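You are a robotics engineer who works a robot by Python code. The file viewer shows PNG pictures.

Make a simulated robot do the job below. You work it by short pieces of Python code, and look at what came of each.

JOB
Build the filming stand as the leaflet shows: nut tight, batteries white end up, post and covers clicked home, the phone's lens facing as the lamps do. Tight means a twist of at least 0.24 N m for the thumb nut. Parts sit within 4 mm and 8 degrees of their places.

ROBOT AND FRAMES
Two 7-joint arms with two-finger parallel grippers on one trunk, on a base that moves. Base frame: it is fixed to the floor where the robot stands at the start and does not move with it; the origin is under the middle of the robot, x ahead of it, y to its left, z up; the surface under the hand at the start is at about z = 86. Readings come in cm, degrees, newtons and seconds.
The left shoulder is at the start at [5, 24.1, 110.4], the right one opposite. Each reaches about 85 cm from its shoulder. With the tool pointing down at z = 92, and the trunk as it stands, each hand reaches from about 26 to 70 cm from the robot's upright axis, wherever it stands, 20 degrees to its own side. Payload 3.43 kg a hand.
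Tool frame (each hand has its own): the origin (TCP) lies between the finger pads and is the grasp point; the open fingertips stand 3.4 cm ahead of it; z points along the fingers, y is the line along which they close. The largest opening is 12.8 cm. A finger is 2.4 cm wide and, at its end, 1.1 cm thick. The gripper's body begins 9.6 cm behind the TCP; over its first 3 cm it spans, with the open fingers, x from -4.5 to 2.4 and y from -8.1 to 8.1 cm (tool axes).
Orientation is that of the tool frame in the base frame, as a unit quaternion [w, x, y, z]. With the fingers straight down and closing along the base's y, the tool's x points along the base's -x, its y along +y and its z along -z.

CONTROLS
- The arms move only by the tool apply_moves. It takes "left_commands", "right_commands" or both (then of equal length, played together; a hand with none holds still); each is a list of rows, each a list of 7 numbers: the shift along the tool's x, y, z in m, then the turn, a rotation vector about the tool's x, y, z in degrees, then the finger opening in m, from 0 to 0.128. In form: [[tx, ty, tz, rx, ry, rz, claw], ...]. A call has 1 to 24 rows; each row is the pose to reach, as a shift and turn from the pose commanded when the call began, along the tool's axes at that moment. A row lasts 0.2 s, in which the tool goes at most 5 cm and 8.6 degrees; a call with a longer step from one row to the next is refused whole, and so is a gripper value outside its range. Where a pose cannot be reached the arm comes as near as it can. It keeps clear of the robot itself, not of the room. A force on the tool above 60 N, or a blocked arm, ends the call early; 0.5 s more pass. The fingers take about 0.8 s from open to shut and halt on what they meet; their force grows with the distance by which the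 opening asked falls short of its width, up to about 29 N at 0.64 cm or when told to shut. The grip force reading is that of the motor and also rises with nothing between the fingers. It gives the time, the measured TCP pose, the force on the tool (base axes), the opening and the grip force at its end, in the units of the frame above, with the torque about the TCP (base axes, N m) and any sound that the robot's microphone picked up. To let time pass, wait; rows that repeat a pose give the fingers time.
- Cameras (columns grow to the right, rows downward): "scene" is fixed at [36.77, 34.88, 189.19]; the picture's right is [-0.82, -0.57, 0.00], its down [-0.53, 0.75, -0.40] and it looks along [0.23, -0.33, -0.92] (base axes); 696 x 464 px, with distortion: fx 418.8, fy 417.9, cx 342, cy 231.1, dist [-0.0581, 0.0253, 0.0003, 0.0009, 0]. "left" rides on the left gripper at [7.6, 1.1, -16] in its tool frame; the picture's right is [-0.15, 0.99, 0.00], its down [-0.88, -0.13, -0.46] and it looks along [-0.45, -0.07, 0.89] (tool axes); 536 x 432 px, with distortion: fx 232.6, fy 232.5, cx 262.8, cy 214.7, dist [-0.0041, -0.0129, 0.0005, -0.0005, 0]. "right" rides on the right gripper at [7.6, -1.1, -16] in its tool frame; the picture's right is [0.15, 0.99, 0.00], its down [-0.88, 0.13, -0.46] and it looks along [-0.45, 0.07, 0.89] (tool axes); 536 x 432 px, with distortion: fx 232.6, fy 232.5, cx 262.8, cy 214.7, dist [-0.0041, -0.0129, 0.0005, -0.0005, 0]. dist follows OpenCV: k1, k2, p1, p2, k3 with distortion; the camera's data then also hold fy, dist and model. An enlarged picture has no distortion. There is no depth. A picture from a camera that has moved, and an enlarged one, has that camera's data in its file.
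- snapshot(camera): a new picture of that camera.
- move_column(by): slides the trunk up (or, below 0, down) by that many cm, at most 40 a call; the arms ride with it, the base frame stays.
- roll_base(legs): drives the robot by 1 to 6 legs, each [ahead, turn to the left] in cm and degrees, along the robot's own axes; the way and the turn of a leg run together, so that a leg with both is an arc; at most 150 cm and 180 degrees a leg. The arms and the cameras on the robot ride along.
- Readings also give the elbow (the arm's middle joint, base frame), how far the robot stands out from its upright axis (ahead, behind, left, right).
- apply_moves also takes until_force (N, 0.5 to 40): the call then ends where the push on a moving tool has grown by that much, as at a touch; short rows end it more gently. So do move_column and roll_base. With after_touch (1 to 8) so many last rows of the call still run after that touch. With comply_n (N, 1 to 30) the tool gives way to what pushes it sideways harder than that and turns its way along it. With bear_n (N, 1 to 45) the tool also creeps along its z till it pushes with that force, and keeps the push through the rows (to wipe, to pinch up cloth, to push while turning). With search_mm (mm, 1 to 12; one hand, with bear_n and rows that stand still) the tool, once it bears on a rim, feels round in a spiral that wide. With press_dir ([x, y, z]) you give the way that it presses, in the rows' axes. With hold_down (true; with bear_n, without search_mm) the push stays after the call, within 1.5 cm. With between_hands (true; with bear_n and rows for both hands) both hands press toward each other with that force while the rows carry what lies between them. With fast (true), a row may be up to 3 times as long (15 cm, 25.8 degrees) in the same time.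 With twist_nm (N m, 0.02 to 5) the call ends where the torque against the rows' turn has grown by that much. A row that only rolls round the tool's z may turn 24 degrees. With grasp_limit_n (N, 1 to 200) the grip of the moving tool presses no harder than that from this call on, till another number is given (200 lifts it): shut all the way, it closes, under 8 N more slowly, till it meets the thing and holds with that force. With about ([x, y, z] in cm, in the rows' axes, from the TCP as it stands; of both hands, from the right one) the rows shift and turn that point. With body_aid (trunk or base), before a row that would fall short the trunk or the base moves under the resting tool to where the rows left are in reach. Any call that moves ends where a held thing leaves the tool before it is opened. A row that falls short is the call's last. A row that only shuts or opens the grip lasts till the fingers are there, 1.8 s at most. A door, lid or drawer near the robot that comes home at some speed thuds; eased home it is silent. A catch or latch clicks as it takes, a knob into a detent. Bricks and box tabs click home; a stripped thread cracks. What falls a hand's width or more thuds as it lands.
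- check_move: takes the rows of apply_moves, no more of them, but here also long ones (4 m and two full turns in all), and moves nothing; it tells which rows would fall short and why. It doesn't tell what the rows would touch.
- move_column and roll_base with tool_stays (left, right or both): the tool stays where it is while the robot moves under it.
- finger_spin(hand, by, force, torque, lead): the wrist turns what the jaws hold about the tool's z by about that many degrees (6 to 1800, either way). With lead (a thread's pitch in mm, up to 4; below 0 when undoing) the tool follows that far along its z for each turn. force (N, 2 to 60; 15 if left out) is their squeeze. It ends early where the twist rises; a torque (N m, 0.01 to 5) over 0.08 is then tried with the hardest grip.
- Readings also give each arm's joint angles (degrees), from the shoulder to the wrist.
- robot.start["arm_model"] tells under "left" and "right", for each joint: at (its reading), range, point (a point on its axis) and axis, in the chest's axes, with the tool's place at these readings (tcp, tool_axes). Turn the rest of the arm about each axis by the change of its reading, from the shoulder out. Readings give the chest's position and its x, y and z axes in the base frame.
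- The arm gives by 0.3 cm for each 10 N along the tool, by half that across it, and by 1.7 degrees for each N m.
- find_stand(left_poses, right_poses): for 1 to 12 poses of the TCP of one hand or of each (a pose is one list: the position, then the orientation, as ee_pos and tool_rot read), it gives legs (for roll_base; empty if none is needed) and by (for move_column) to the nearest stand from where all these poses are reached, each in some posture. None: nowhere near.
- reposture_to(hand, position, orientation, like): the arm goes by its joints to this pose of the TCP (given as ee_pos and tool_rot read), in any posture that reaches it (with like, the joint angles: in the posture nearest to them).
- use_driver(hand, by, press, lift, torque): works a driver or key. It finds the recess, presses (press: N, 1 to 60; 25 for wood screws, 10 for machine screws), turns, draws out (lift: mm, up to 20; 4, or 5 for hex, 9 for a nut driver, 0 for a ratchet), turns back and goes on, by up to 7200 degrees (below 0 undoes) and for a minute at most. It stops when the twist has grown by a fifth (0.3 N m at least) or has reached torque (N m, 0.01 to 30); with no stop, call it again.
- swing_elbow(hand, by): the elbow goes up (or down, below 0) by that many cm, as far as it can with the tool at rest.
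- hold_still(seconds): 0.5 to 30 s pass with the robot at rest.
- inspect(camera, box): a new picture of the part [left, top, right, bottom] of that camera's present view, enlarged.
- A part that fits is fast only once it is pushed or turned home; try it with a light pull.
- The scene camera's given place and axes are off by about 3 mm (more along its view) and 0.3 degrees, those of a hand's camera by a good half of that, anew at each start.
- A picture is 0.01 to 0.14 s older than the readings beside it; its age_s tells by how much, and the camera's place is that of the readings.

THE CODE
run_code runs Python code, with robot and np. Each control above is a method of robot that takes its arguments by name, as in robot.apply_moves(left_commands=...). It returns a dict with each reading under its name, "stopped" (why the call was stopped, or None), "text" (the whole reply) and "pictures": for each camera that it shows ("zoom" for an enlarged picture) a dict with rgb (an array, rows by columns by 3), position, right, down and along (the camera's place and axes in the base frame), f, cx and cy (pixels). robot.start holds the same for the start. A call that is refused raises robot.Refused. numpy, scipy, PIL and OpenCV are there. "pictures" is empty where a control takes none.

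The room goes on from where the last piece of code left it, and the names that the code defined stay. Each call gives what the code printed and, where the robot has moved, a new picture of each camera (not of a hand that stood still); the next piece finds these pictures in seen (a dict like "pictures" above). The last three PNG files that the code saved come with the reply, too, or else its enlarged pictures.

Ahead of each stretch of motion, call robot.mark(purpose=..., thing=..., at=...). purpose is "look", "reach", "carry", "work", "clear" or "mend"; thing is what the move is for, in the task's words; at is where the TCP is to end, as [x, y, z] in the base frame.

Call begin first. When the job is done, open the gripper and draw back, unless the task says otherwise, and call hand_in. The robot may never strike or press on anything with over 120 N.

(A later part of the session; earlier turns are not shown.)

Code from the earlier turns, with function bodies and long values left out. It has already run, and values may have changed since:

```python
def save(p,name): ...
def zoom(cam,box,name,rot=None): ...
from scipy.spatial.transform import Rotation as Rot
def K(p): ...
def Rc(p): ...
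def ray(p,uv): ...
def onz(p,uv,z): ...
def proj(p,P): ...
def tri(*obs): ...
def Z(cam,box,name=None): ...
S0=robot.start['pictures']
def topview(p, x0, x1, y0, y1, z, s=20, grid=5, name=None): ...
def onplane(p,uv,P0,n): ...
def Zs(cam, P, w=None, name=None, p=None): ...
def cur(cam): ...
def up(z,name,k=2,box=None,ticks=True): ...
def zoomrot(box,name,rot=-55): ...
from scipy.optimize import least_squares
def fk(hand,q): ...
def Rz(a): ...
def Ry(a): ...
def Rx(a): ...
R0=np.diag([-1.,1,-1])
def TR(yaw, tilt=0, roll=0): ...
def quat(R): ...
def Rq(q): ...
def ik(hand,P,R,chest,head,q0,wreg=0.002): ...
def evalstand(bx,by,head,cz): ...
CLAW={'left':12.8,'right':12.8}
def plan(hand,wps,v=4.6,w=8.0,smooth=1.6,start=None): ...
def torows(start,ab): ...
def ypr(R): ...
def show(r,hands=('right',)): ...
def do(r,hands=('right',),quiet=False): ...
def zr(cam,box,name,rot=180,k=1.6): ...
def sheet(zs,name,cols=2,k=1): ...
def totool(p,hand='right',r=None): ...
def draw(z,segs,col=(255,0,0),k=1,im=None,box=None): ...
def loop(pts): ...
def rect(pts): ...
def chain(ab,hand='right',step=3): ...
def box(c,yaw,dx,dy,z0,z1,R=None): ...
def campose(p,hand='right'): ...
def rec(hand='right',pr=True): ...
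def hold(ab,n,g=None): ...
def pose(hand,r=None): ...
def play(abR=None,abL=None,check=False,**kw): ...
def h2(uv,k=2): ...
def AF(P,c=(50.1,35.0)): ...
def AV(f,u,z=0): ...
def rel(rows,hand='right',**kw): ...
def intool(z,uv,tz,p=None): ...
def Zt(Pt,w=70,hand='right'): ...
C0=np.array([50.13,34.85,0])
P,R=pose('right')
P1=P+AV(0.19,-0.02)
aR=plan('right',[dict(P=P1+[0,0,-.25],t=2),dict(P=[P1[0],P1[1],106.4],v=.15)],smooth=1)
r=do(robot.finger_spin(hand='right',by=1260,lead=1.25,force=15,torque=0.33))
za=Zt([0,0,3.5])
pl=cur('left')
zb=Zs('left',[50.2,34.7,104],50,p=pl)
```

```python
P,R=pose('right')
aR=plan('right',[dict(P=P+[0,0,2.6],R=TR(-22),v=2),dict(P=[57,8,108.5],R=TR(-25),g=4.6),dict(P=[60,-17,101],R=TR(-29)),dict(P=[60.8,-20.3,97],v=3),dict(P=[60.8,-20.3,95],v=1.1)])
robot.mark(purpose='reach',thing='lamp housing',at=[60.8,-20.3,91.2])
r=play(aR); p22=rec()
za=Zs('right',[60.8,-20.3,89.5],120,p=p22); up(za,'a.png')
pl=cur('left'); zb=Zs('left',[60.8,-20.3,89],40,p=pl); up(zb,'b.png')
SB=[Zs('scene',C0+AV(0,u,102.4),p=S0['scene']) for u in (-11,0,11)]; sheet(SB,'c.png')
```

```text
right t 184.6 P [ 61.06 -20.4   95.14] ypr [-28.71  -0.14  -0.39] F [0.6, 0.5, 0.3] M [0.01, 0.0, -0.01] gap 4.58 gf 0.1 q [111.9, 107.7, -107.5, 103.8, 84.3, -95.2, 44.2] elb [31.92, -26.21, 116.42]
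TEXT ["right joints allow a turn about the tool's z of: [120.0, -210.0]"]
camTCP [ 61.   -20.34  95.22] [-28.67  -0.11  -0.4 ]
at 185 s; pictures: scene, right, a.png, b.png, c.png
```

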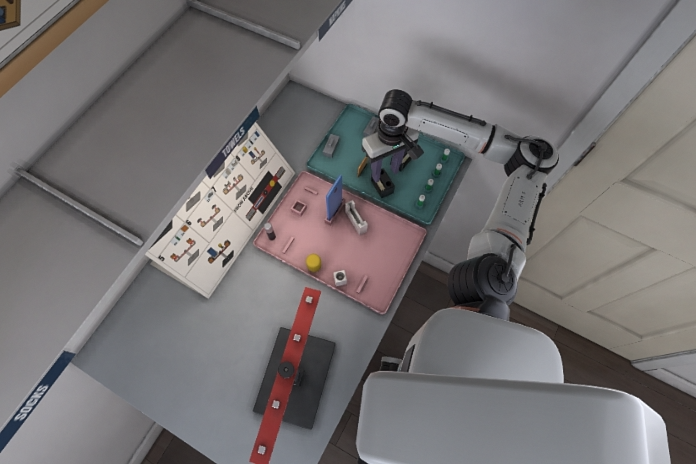

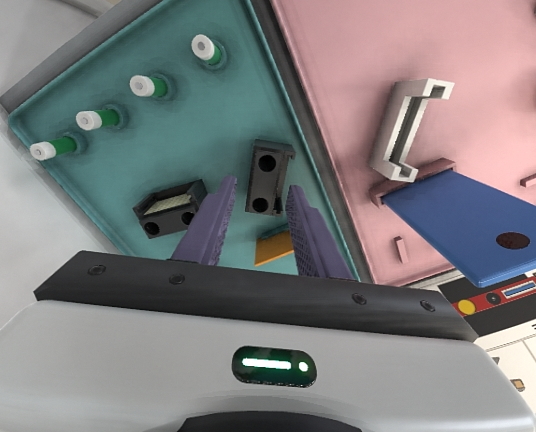

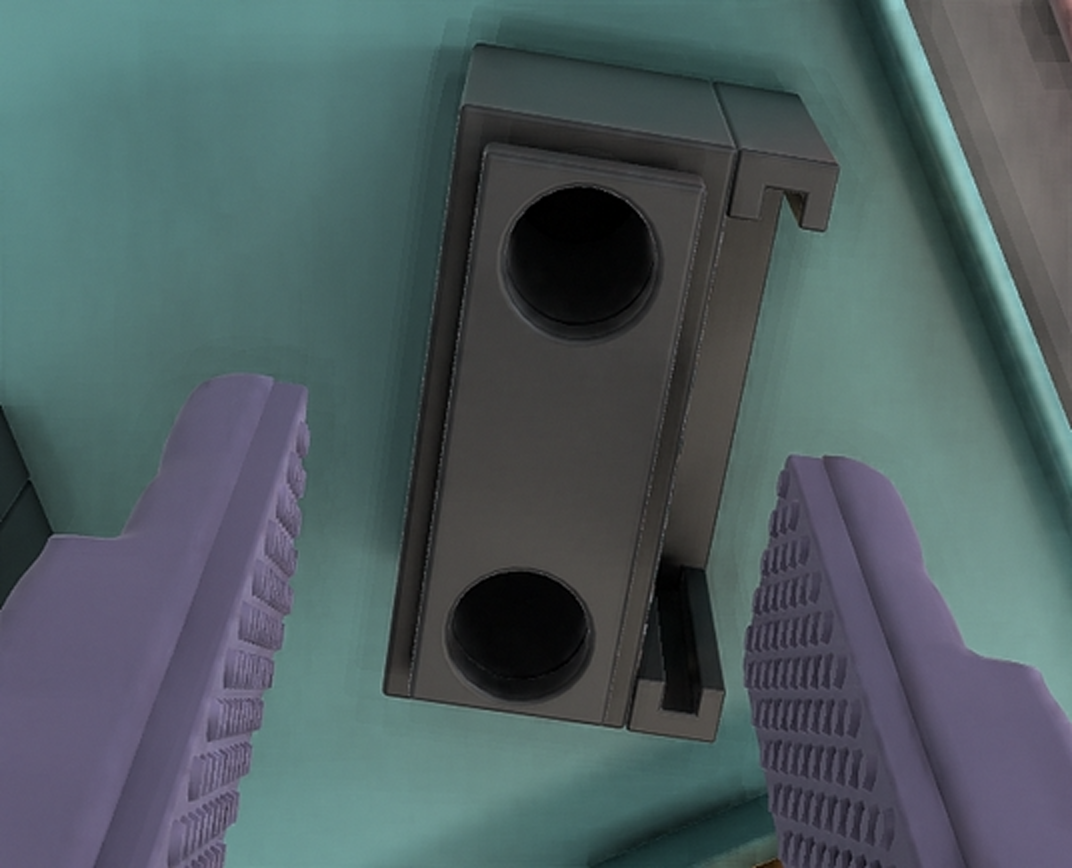

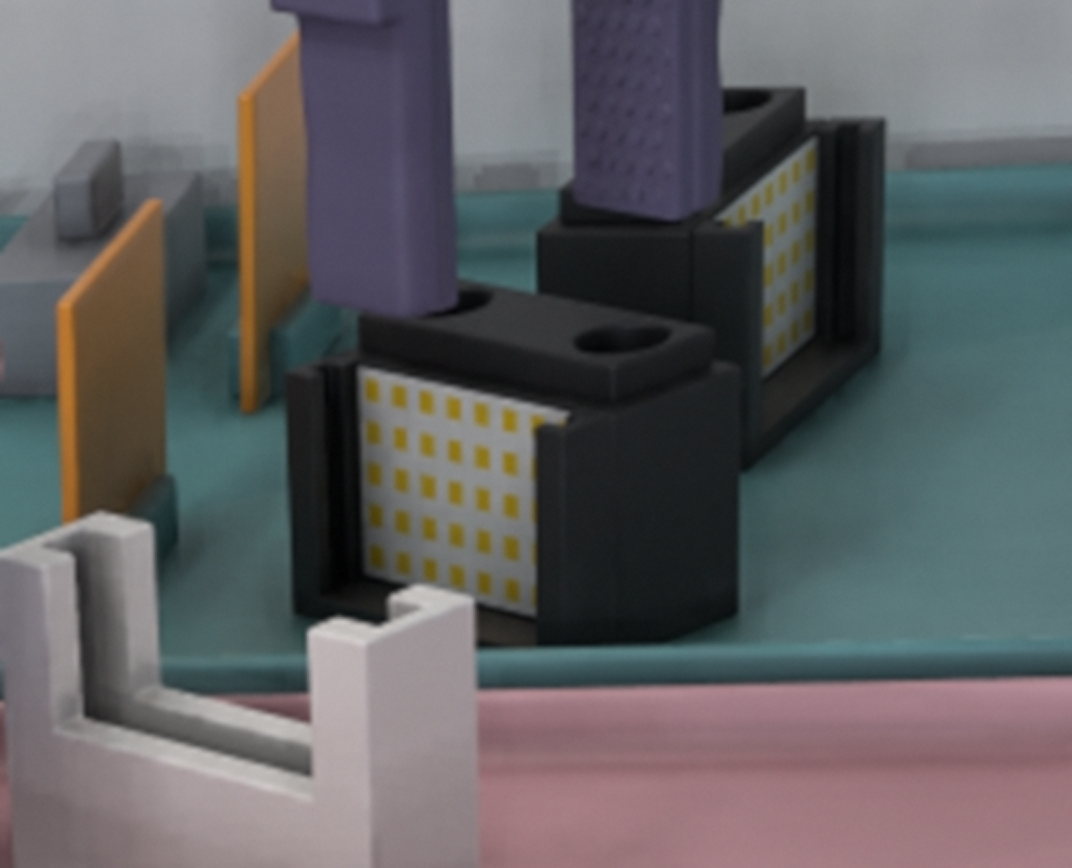

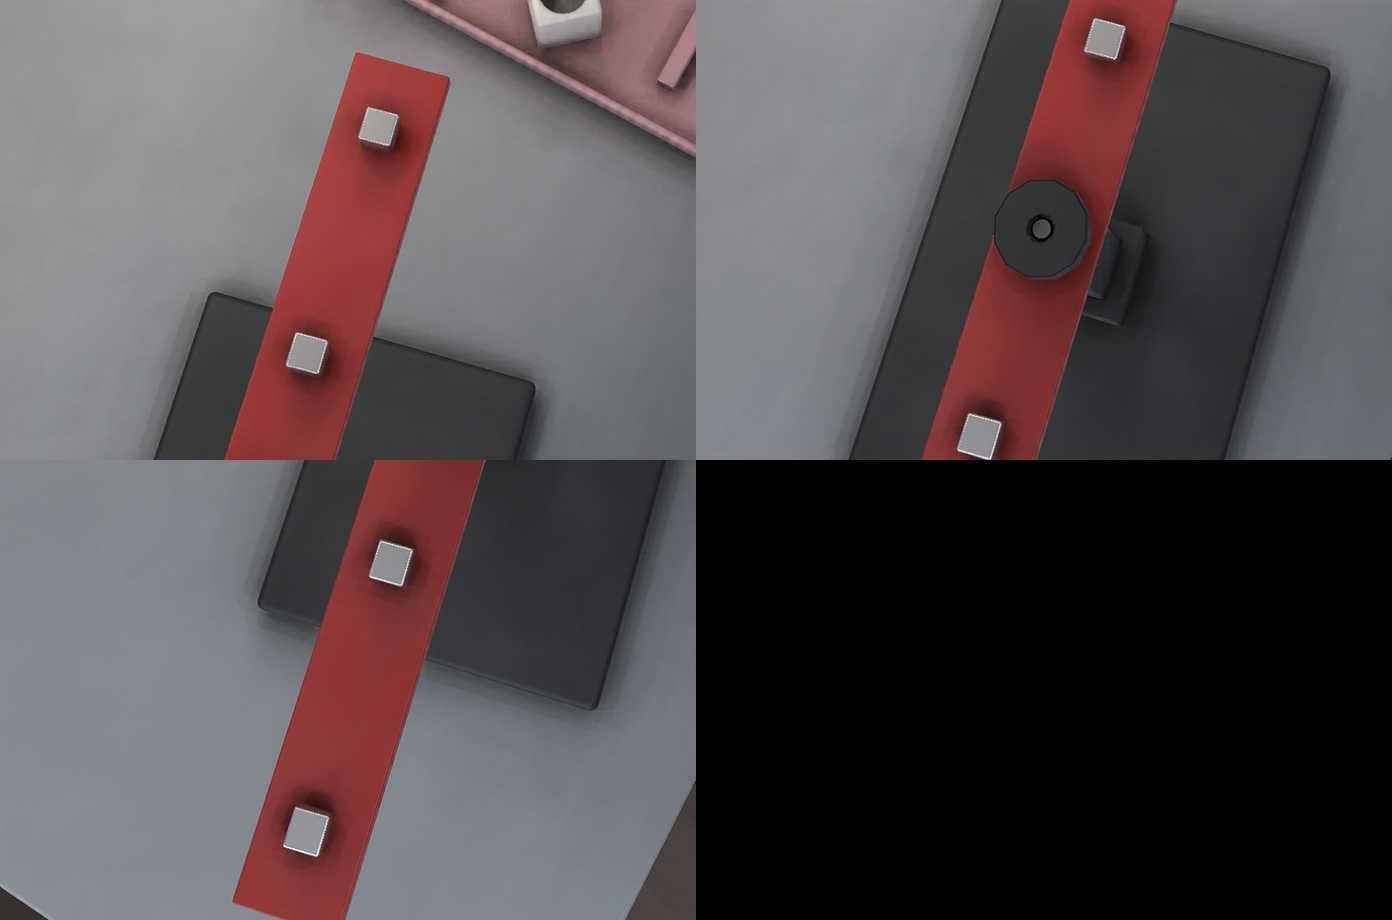

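```python
print('hole',tri((za,h2((581,261))),(zb,h2((623,339)))),'step',tri((za,h2((485,149))),(zb,h2((712,330)))),'body',tri((za,h2((461,105))),(zb,h2((738,364)))),'bot',tri((za,h2((474,44))),(zb,h2((737,611)))))
zs,zb_=90.75,90.1
H=[onz(za,h2(a),zs) for a in [(581,261),(520,635)]]; c=(H[0]+H[1])/2; yw=np.degrees(np.arctan2(*(H[1]-H[0])[1::-1])); print(c,yw,np.linalg.norm(H[1]-H[0]))
def LF(P): return (Rz(-yw)@(P-[c[0],c[1],0])).round(2)
print('step',[LF(onz(za,h2(a),zs)) for a in [(485,149),(705,184),(621,724),(412,695)]])
print('body',[LF(onz(za,h2(a),zb_)) for a in [(461,105),(736,148),(629,727),(383,692)]])
print('rail',[LF(onz(za,h2(a),zb_)) for a in [(839,164),(826,231),(766,185),(810,192),(714,742),(724,691),(663,709),(699,714)]])
print('bottom',[LF(onz(za,h2(a),86.4)) for a in [(474,44),(713,79),(800,94)]])
print('hole d',[LF(onz(za,h2(a),zs)) for a in [(500,255),(662,268),(508,252),(654,262)]])
PG=[onz(SB[0],(379,126.5),103.2),onz(SB[0],(307,353),103.2),onz(SB[1],(345.5,229),104.0),onz(SB[2],(391,103.5),103.2),onz(SB[2],(306.5,372),103.2)]
print([AF(p) for p in PG], np.degrees(np.arctan2(*(PG[4]-PG[0])[1::-1])))
print(rect([onz(SB[2],a,103.2) for a in [(294,346),(331,353),(319,397),(283,390)]]))
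```

```text
hole (array([ 58.94, -19.05,  90.71]), [0.08, 0.08]) step (array([ 57.62, -19.55,  90.69]), [0.1, 0.1]) body (array([ 57.23, -19.68,  90.14]), [0.1, 0.1]) bot (array([ 57.23, -19.69,  86.31]), [0.1, 0.1])
[ 60.66015006 -20.0669072   90.75      ] -29.008356205093694 4.129589102502323
step [array([-3.  , -1.1 , 90.75]), array([-3.  ,  1.08, 90.75]), array([ 2.96,  1.26, 90.75]), array([ 2.96, -1.07, 90.75])]
body [array([-3.26, -1.39, 90.1 ]), array([-3.26,  1.38, 90.1 ]), array([ 3.31,  1.43, 90.1 ]), array([ 3.3, -1.4, 90.1])]
rail [array([-3.27,  2.43, 90.1 ]), array([-2.59,  2.45, 90.1 ]), array([-2.95,  1.75, 90.1 ]), array([-2.95,  2.2 , 90.1 ]), array([ 3.35,  2.43, 90.1 ]), array([ 2.69,  2.42, 90.1 ]), array([ 3.02,  1.77, 90.1 ]), array([ 3.02,  2.19, 90.1 ])]
bottom [array([-3.27, -1.4 , 86.4 ]), array([-3.31,  1.39, 86.4 ]), array([-3.3 ,  2.42, 86.4 ])]
hole d [array([-2.  , -0.8 , 90.75]), array([-2.12,  0.81, 90.75]), array([-2.04, -0.73, 90.75]), array([-2.17,  0.72, 90.75])]
[array([ -0.13, -14.8 , 103.2 ]), array([ -0.1,  -6.6, 103.2]), array([ -0.1 ,   0.01, 104.  ]), array([ -0.07,   6.63, 103.2 ]), array([ -0.06,  14.84, 103.2 ])] 109.45408819856956
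(array([ 45.07,  48.95, 103.2 ]), array([1.22, 1.28, 1.18, 1.27]), array([25.6, 21.9, 25.4, 23.6]), 24.05)
at 185 s; pictures: none, as the robot has not moved
```

```python
V22={'lampA':Zs('right',[61.3,-30.7,88.5],p=p22),'cradle':Zs('right',[61,-6,88],100,p=p22),'b1':Zs('right',[50.6,-34.7,89.5],100,p=p22),'b2':Zs('right',[49.5,-23.6,89.5],100,p=p22)}
TH=19.45
aR=plan('right',[dict(P=[60.66,-20.07,93.5],R=TR(-29),v=1.0),dict(P=[60.66,-20.07,91.2],v=1.2)],smooth=1)
r=play(hold(aR,4,0),grasp_limit_n=22); p23=rec()
za=Zt([0,0,1.5],130); up(za,'a.png')
```

```text
right t 187.9 P [ 60.68 -20.    90.98] ypr [-29.07  -0.     0.  ] F [-0.2, -0.5, 0.0] M [-0.01, -0.02, 0.0] gap 2.7 gf 19.8 q [111.0, 108.7, -114.2, 104.3, 82.5, -87.5, 45.1] elb [31.55, -26.4, 115.92]
TEXT ["right joints allow a turn about the tool's z of: [120.0, -210.0]"]
camTCP [ 60.8  -20.23  91.08] [-29.31   0.07   0.18]
at 188 s; pictures: scene, right, a.png
```

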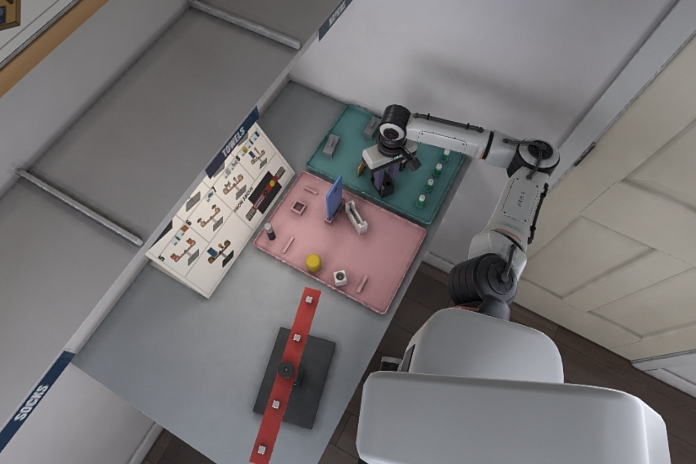

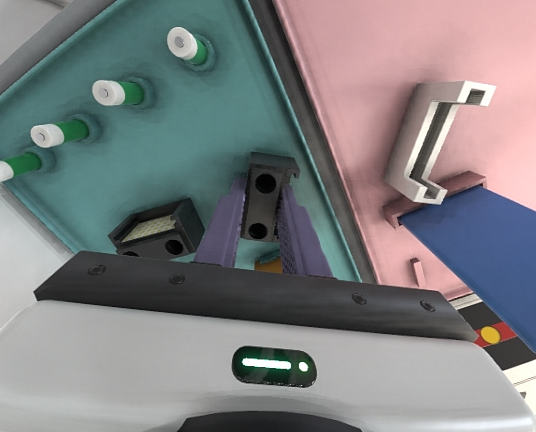

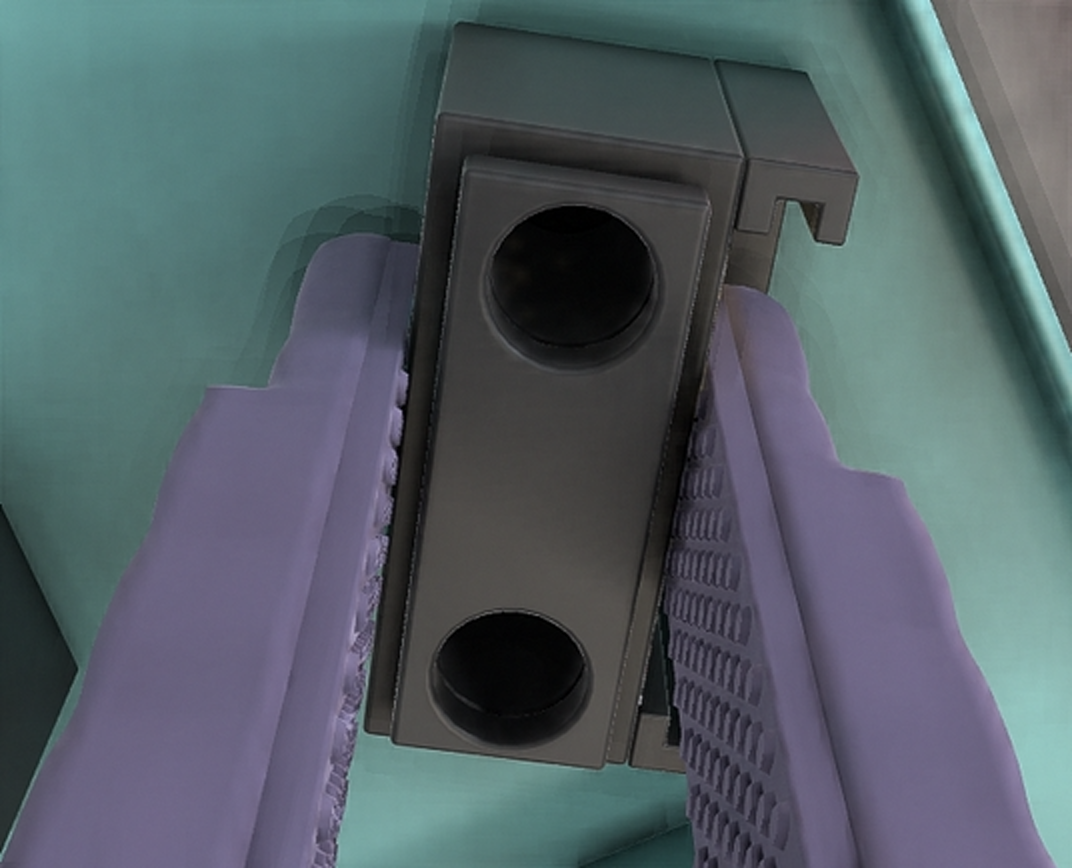

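```python
def fitpose(obs,P0,yaw0,free='xyzw',Rbase=None):
    """obs: list of (pic,uv,modelpt). returns P,yaw,(tilts), residual px"""
    def unpack(x):
        v=dict(x=P0[0],y=P0[1],z=P0[2],w=yaw0,p=0,r=0)
        for k,a in zip(free,x): v[k]+=a
        return np.array([v['x'],v['y'],v['z']],float),Rz(v['w'])@Ry(v['p'])@Rx(v['r']),v
    def f(x):
        P,R,_=unpack(x)
        return np.concatenate([(proj(p,P+R@np.array(m,float))[0]-uv) for p,uv,m in obs])
    o=least_squares(f,np.zeros(len(free))); P,R,v=unpack(o.x)
    print('fit',P.round(2),'yaw %.2f p %.2f r %.2f'%(v['w'],v['p'],v['r']),'rms px %.2f'%np.sqrt((o.fun**2).mean()))
    return P,R
def inhand(P,R,z):
    Pt,Rt=campose(z); return Rt.T@(P-Pt),Rt.T@R
pts=[((465,163),(1.1,-3,4.3)),((711,197),(-1.1,-3,4.3)),((603,769),(-1.1,3,4.3)),((391,742),(1.1,3,4.3)),((439,114),(1.4,-3.3,3.7)),((745,158),(-1.4,-3.3,3.7)),((365,732),(1.4,3.3,3.7)),((858,175),(-2.43,-3.3,3.7)),((456,23),(1.4,-3.3,0)),((807,72),(-2.43,-3.3,0)),((572,287),(0,-2.07,4.3)),((511,679),(0,2.07,4.3))]
Pl,Rl=fitpose([(za,h2(a),m) for a,m in pts],[60.7,-20.1,86.4],-119)
HB=inhand(Pl,Rl,za); print(HB[0].round(2),Rot.from_matrix(HB[1]).as_euler('ZYX',degrees=True).round(2))
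def tcp_for(H,Pp,Rp):
    R=Rp@H[1].T; return Pp-R@H[0],R
CA=np.array([50.12,34.85,0]); ZB=101.97
Pg,Rg=tcp_for(HB,CA+AV(0,14.8,ZB),Rz(TH)); print(Pg,ypr(Rg))
P,R=pose('right')
aR=plan('right',[dict(P=P+[0,0,2.5],v=1.5),dict(P=[60,-17,102],R=TR(-22),v=4),dict(P=[57,6,112],R=TR(20)),dict(P=[51,32,113],R=TR(75)),dict(P=Pg+[0,0,4.6],R=Rg),dict(P=Pg+[0,0,2.5],v=1)])
play(aR,check=True);
```

```text
fit [ 60.87 -20.25  86.41] yaw -119.22 p 0.00 r 0.00 rms px 1.08
[-0.07  0.01  4.68] [-90.09   0.18 179.93]
[ 45.2340026   48.74470212 106.64549343] [109.35507649   0.07228147   0.17687203]
25 rows every row is in reach
at 188 s; pictures: scene
```

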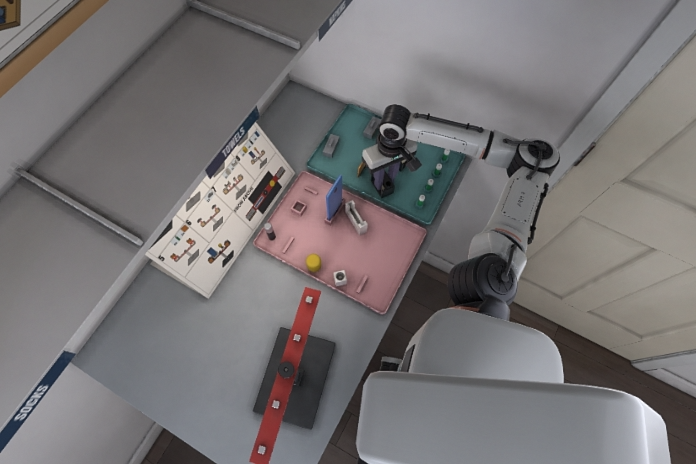

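```python
def plan(hand,wps,v=4.9,w=8.4,smooth=1.6,start=None,_p=plan if 'plan0' not in globals() else plan0):
    return _p(hand,wps,v=v,w=w,smooth=smooth,start=start)
plan0=plan.__defaults__[-1]
Rg=TR(TH+90)
aR=plan('right',[dict(P=P+[0,0,2.5],v=1.6),dict(P=[60,-17,102],R=TR(-22)),dict(P=[57,6,111.5],R=TR(20)),dict(P=[51,32,112],R=TR(75)),dict(P=Pg+[0,0,4.4],R=Rg),dict(P=Pg+[0,0,2.5],v=1)])
print(len(aR))
robot.mark(purpose='carry',thing='lamp housing',at=list(Pg))
r=play(aR); p24=rec()
za=Zt([0,0,1.5],130); up(za,'a.png')
pl=cur('left'); zb=Zs('left',CA+AV(0,14.8,104.5),70,p=pl); up(zb,'b.png')
zc=Zs('right',CA+AV(0,7.5,102.5),90,p=p24); up(zc,'c.png')
```

```text
23
right t 190.2 P [ 57.73  -0.34 108.99] ypr [ 8.6   0.19 -0.59] F [-1.1, 0.1, -0.3] M [0.03, 0.0, 0.01] gap 0.01 gf 2.1 q [119.7, 85.4, -93.9, 124.5, 106.6, -110.0, 52.0] elb [42.36, -23.38, 122.0]
STOPPED stopped in row 10 (right hand): the held thing left the tool; the commanded pose is now the measured one
TEXT ["right joints allow a turn about the tool's z of: [120.0, -220.0]", 'stopped in row 10 (right hand): the held thing left the tool; the commanded pose is now the measured one']
camTCP [ 57.71  -0.44 109.16] [ 8.59  0.34 -0.62]
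at 190 s; pictures: scene, right, a.png, b.png, c.png
```

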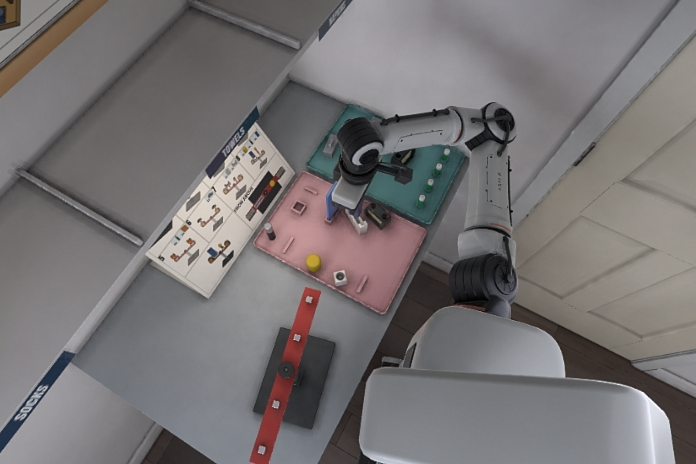

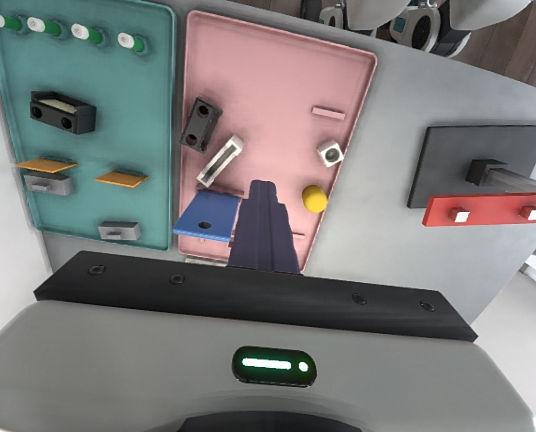

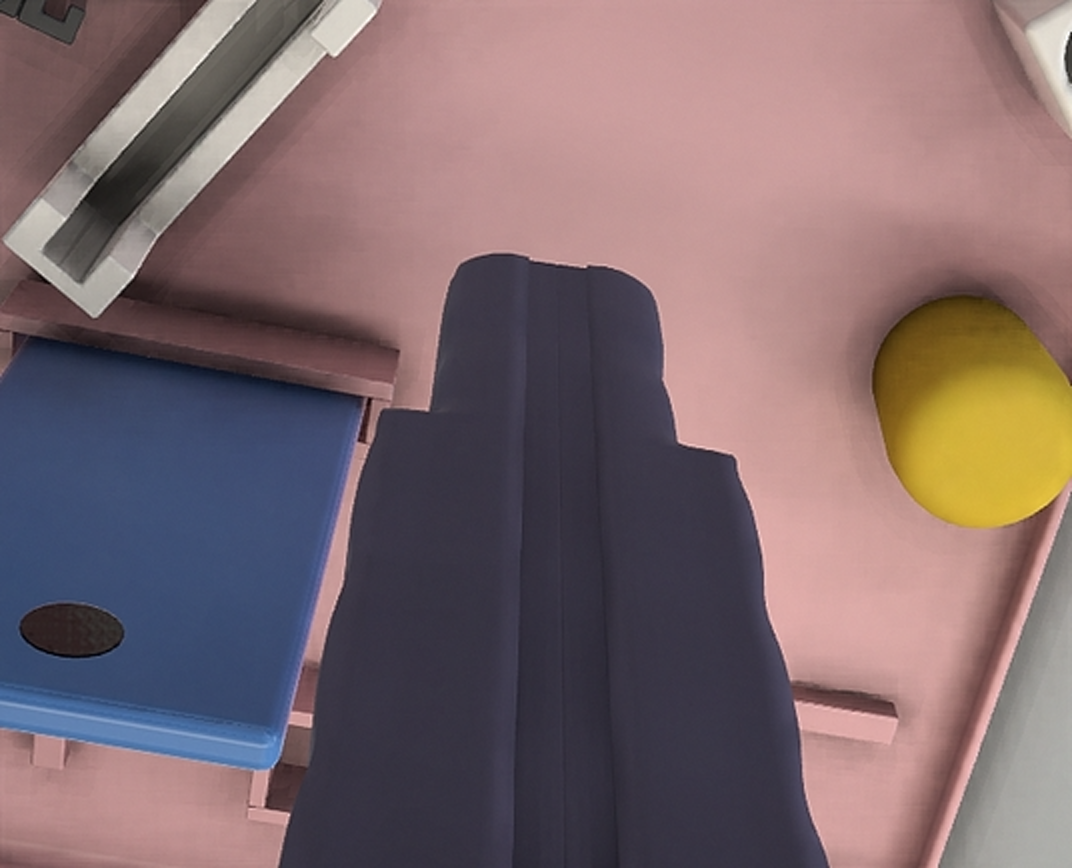

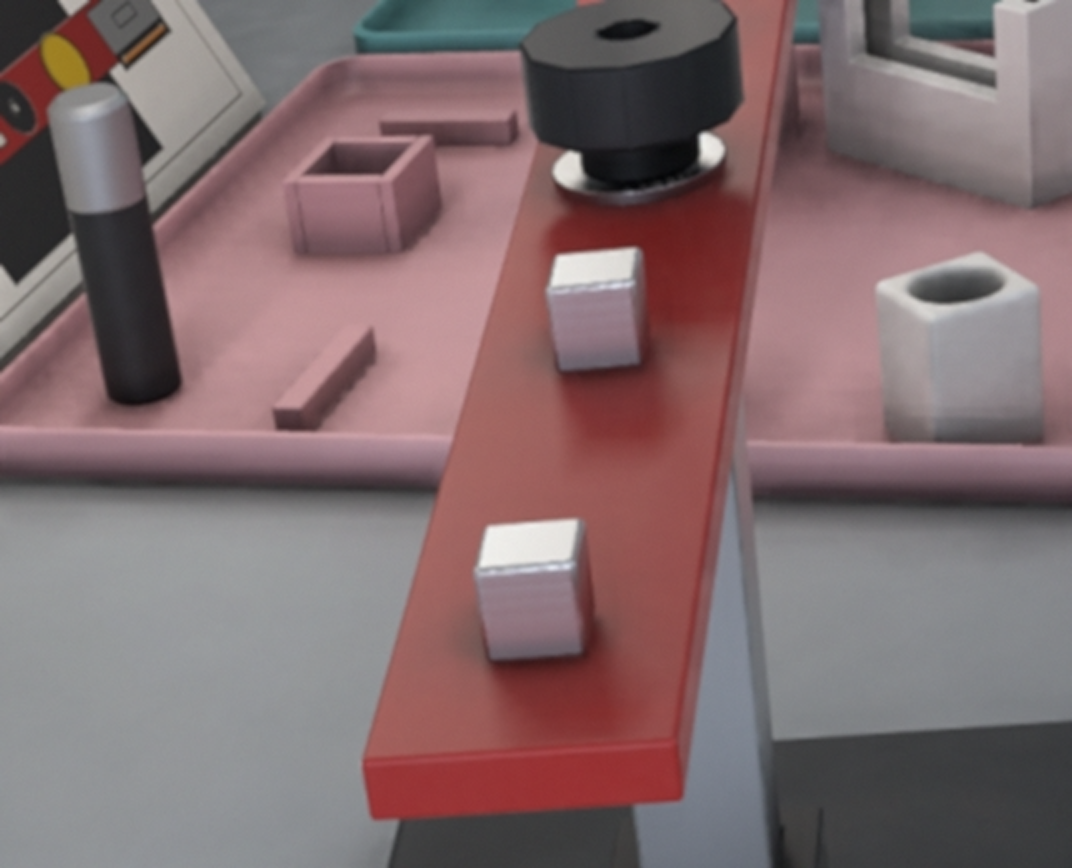

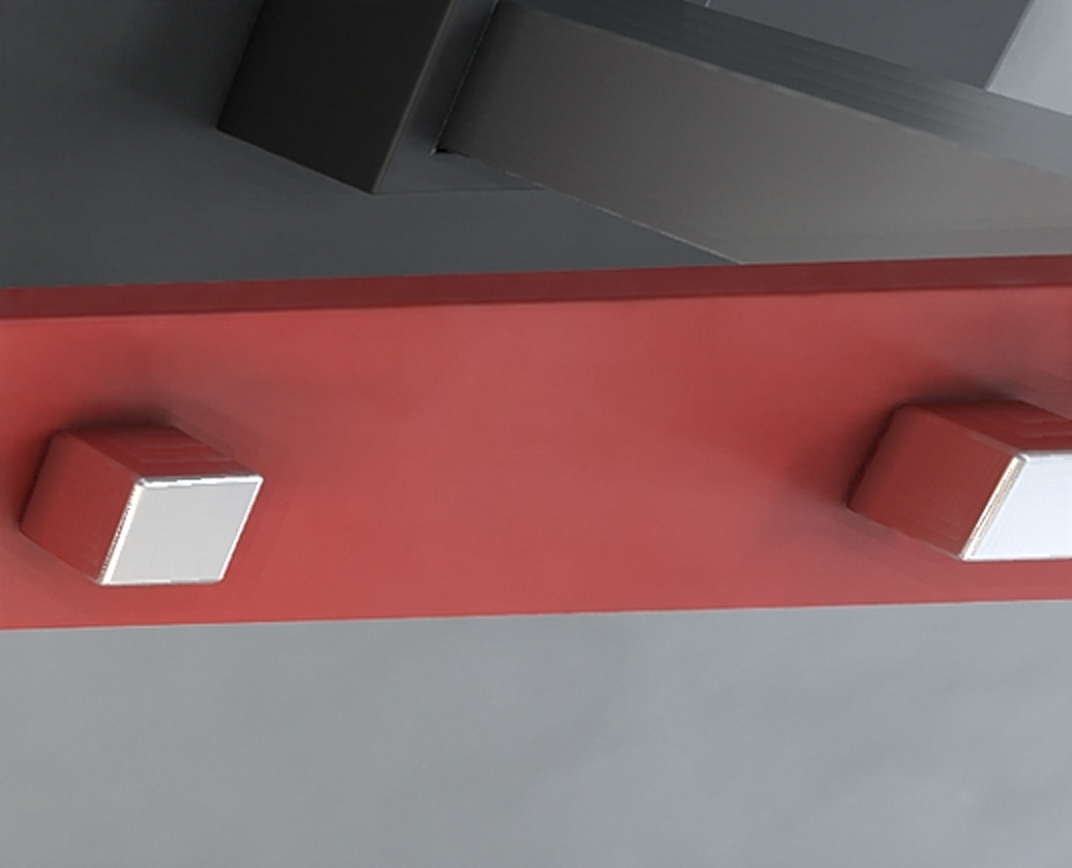

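```python
print(r['text'])
za=Zs('right',[57,-9,88],110,p=p24); up(za,'a.png')
zs1=Zs('scene',[58,-8,88],80,p=S0['scene']); save(zs1,'b.png')
zs2=Zs('right',[64,-27,88],170,p=p24); up(zs2,'c.png')
```

```text
t: 190.2
left_ee_pos: [34.66, 70.65, 110.23]
left_tool_rot: [0.32, 0.67, -0.397, 0.539]
left_contact_force: [0.0, -0.4, -0.6]
left_moment: [-0.01, 0.0, -0.03]
left_finger_gap: 12.79
left_finger_force: 0.1
left_joint angles: [116.1, 107.6, -117.4, 99.0, -20.0, 86.5, -90.3]
left_elbow: [-2.37, 76.5, 115.93]
right_ee_pos: [57.73, -0.34, 108.99]
right_tool_rot: [0.002, -0.075, 0.997, -0.005]
right_contact_force: [-1.1, 0.1, -0.3]
right_moment: [0.03, 0.0, 0.01]
right_finger_gap: 0.01
right_finger_force: 2.1
right_joint angles: [119.7, 85.4, -93.9, 124.5, 106.6, -110.0, 52.0]
right_elbow: [42.36, -23.38, 122.0]
right joints allow a turn about the tool's z of: [120.0, -220.0]
trunk travel left (down, up): [-37.2, 2.9]
robot x, y, heading: [16.02, 25.83, 18.9]
stands out: [40.0, 28.0, 64.0, 61.3]
chest position: [16.19, 25.55, 120.13]
chest axes: [[0.9475, 0.3198, 0.0008], [-0.3198, 0.9475, 0.0018], [-0.0002, -0.002, 1.0]]
stopped in row 10 (right hand): the held thing left the tool; the commanded pose is now the measured one
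at 190 s; pictures: a.png, b.png, c.png
```

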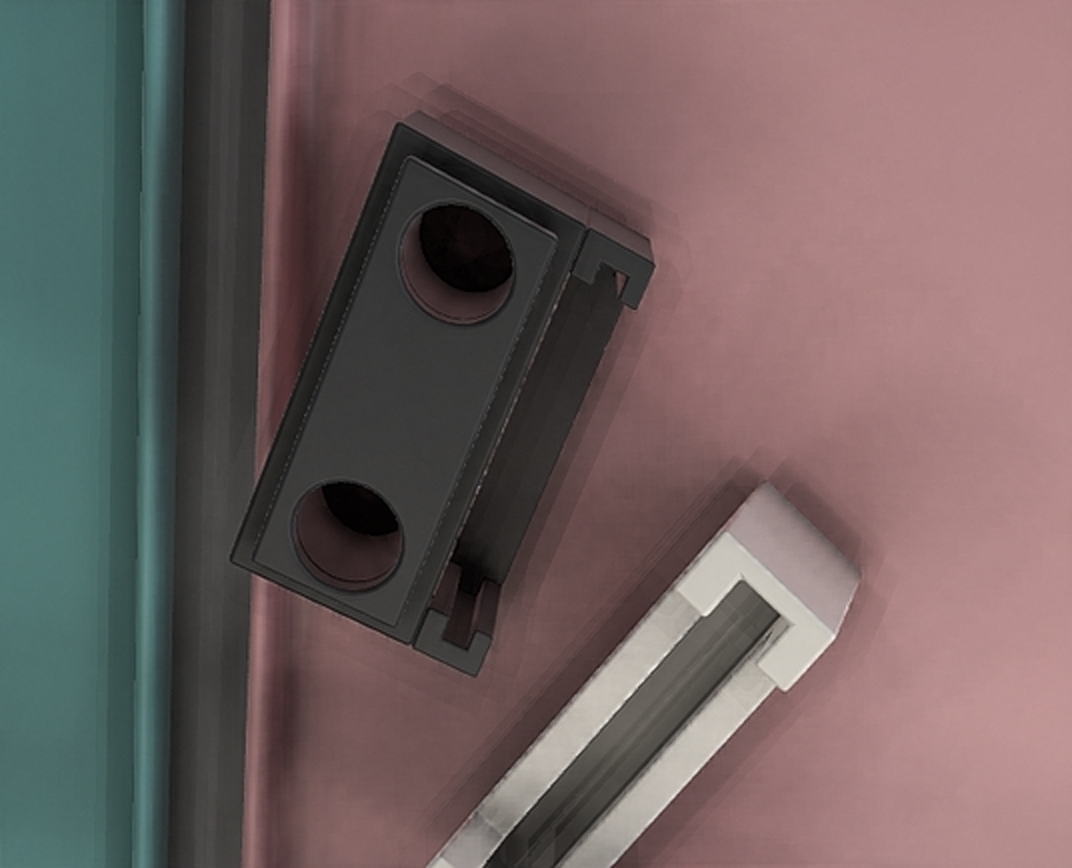

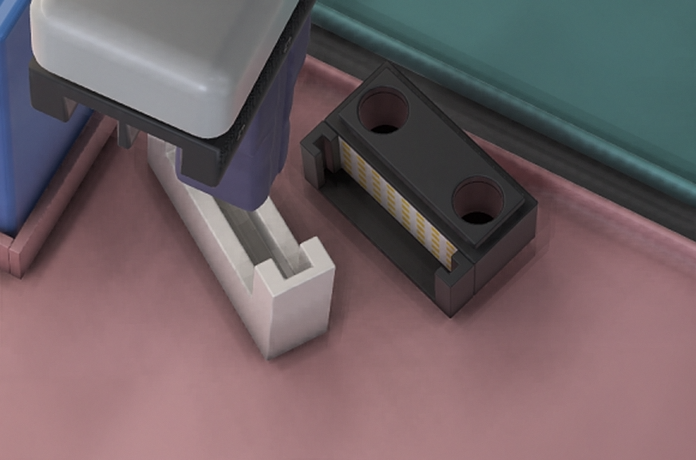

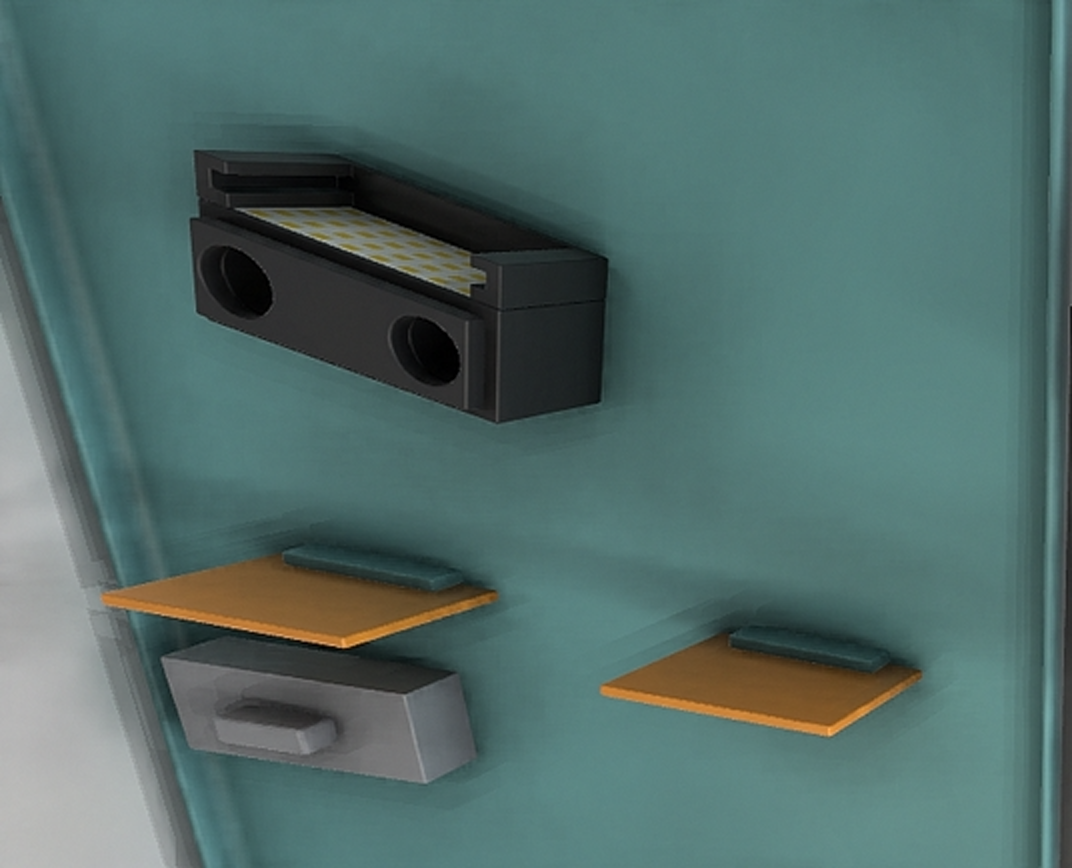

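```python
pts=[((409,157),(1.1,-3,4.3)),((557,234),(-1.1,-3,4.3)),((398,628),(-1.1,3,4.3)),((253,561),(1.1,3,4.3)),((398,123),(1.4,-3.3,3.7)),((587,227),(-1.4,-3.3,3.7)),((230,559),(1.4,3.3,3.7)),((656,265),(-2.43,-3.3,3.7)),((475,677),(-2.43,3.3,3.7)),((457,262),(0,-2.07,4.3)),((347,536),(0,2.07,4.3))]
Pl,Rl=fitpose([(za,h2(a),m) for a,m in pts],[55,-10.3,86.4],-99,'xyw')
yw=np.degrees(np.arctan2(Rl[1,0],Rl[0,0]))
G=Pl+Rl@[-0.2,0,0]
aR=plan('right',[dict(P=[G[0],G[1],98],R=TR(yw),g=8.4),dict(P=[G[0],G[1],95],v=1.3)])
play(aR,check=True)
robot.mark(purpose='mend',thing='lamp housing',at=[G[0],G[1],91.3])
r=play(aR); p25=rec()
za=Zs('right',Pl+[0,0,3],130,p=p25); up(za,'a.png')
```

```text
fit [ 56.65 -10.53  86.4 ] yaw -101.62 p 0.00 r 0.00 rms px 2.53
18 rows every row is in reach
right t 194.8 P [ 56.84 -10.24  95.  ] ypr [-101.77   -0.09    0.07] F [0.8, 0.2, -0.1] M [0.02, 0.01, 0.03] gap 8.41 gf 0.0 q [104.3, 107.8, -103.6, 125.1, 86.5, -92.4, 138.1] elb [31.38, -26.34, 117.28]
TEXT ["right joints allow a turn about the tool's z of: [30.0, -310.0]"]
camTCP [ 56.56 -10.37  95.05] [-101.77   -0.07   -0.05]
at 195 s; pictures: scene, right, a.png
```

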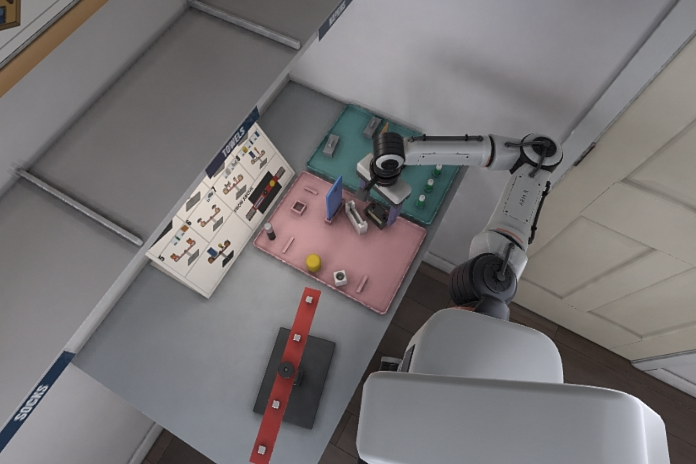

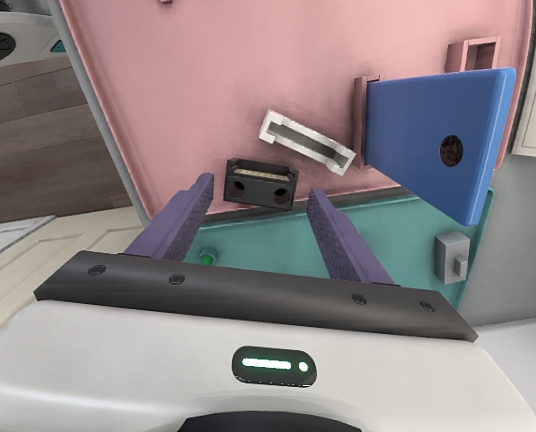

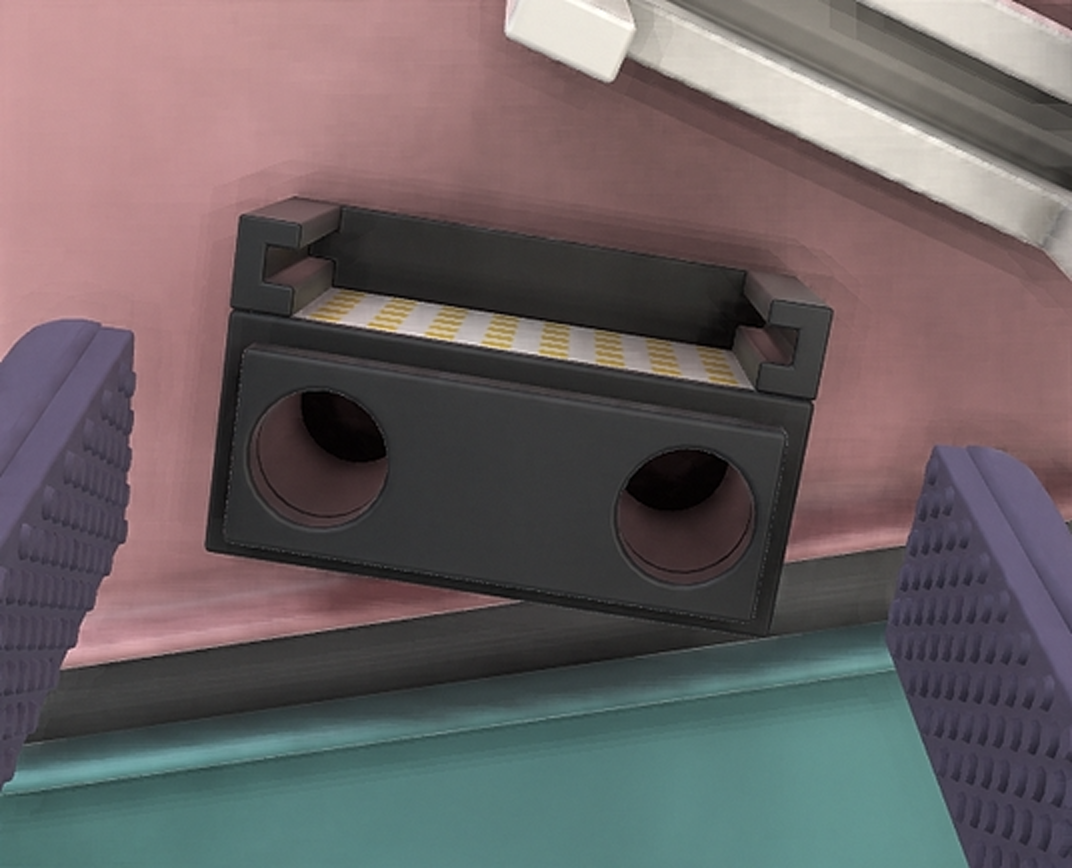

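```python
pts=[((244,350),(-1.1,-3,4.3)),((787,432),(-1.1,3,4.3)),((756,620),(1.1,3,4.3)),((223,541),(1.1,-3,4.3)),((230,310),(-1.4,-3.3,3.7)),((814,401),(-1.4,3.3,3.7)),((206,551),(1.4,-3.3,3.7)),((770,635),(1.4,3.3,3.7)),((241,214),(-2.43,-3.3,3.7)),((833,309),(-2.43,3.3,3.7)),((296,197),(-2.43,-3.3,0)),((793,277),(-2.43,3.3,0)),((318,459),(0,-2.07,4.3)),((685,517),(0,2.07,4.3))]
ob=[(za,h2(a),m) for a,m in pts]
fitpose(ob,Pl,yw,'xyw'); fitpose(ob,Pl,yw,'xyzw'); Pl2,Rl2=fitpose(ob,Pl,yw,'xyzwpr')
```

```text
fit [ 56.32 -10.81  86.4 ] yaw -102.66 p 0.00 r 0.00 rms px 6.87
fit [ 56.33 -10.76  86.54] yaw -102.67 p 0.00 r 0.00 rms px 6.83
fit [ 56.39 -11.27  86.95] yaw -102.02 p -9.75 r 3.14 rms px 0.98
at 195 s; pictures: none, as the robot has not moved
```

```python
Rg=Rl2@R0; Pg=Pl2+Rl2@[-0.2,0,4.8]; print(Pg,ypr(Rg))
aR=plan('right',[dict(P=Pg+Rl2@[0,0,2.6],R=Rg,v=1.2,w=5),dict(P=Pg,v=1.0)],smooth=1)
r=play(hold(aR,5,0),grasp_limit_n=15); p26=rec()
za=Zt([0,0,1.5],130)
P,R=pose('right')
r=play(hold(plan('right',[dict(P=P+[0,0,2],v=.8)],smooth=1),2)); p27=rec()
zb=Zt([0,0,1.5],130); up(za,'a.png'); up(zb,'b.png')
```

```text
[ 56.34249817 -10.23155373  91.6366225 ] [-102.02432056    9.74783586    3.14455727]
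right t 198.5 P [ 56.56 -10.08  91.43] ypr [-102.09    9.87    3.09] F [-0.7, -1.0, -0.2] M [-0.05, 0.01, -0.01] gap 6.57 gf 14.1 q [97.8, 102.0, -107.9, 129.2, 74.4, -89.9, 148.9] elb [34.42, -26.08, 118.71]
TEXT ["right joints allow a turn about the tool's z of: [20.0, -320.0]"]
camTCP [ 56.28 -10.14  91.46] [-102.05   10.      3.18]
right t 199.8 P [ 56.38 -10.06  93.61] ypr [-102.09    9.87    3.09] F [-0.2, 1.2, 0.0] M [0.0, 0.0, -0.02] gap 6.57 gf 14.9 q [99.1, 102.8, -104.2, 130.1, 77.2, -94.0, 148.1] elb [33.9, -26.3, 118.54]
TEXT ["right joints allow a turn about the tool's z of: [20.0, -320.0]"]
camTCP [ 56.17 -10.15  93.81] [-102.18    9.98    3.21]
at 200 s; pictures: scene, right, a.png, b.png
```

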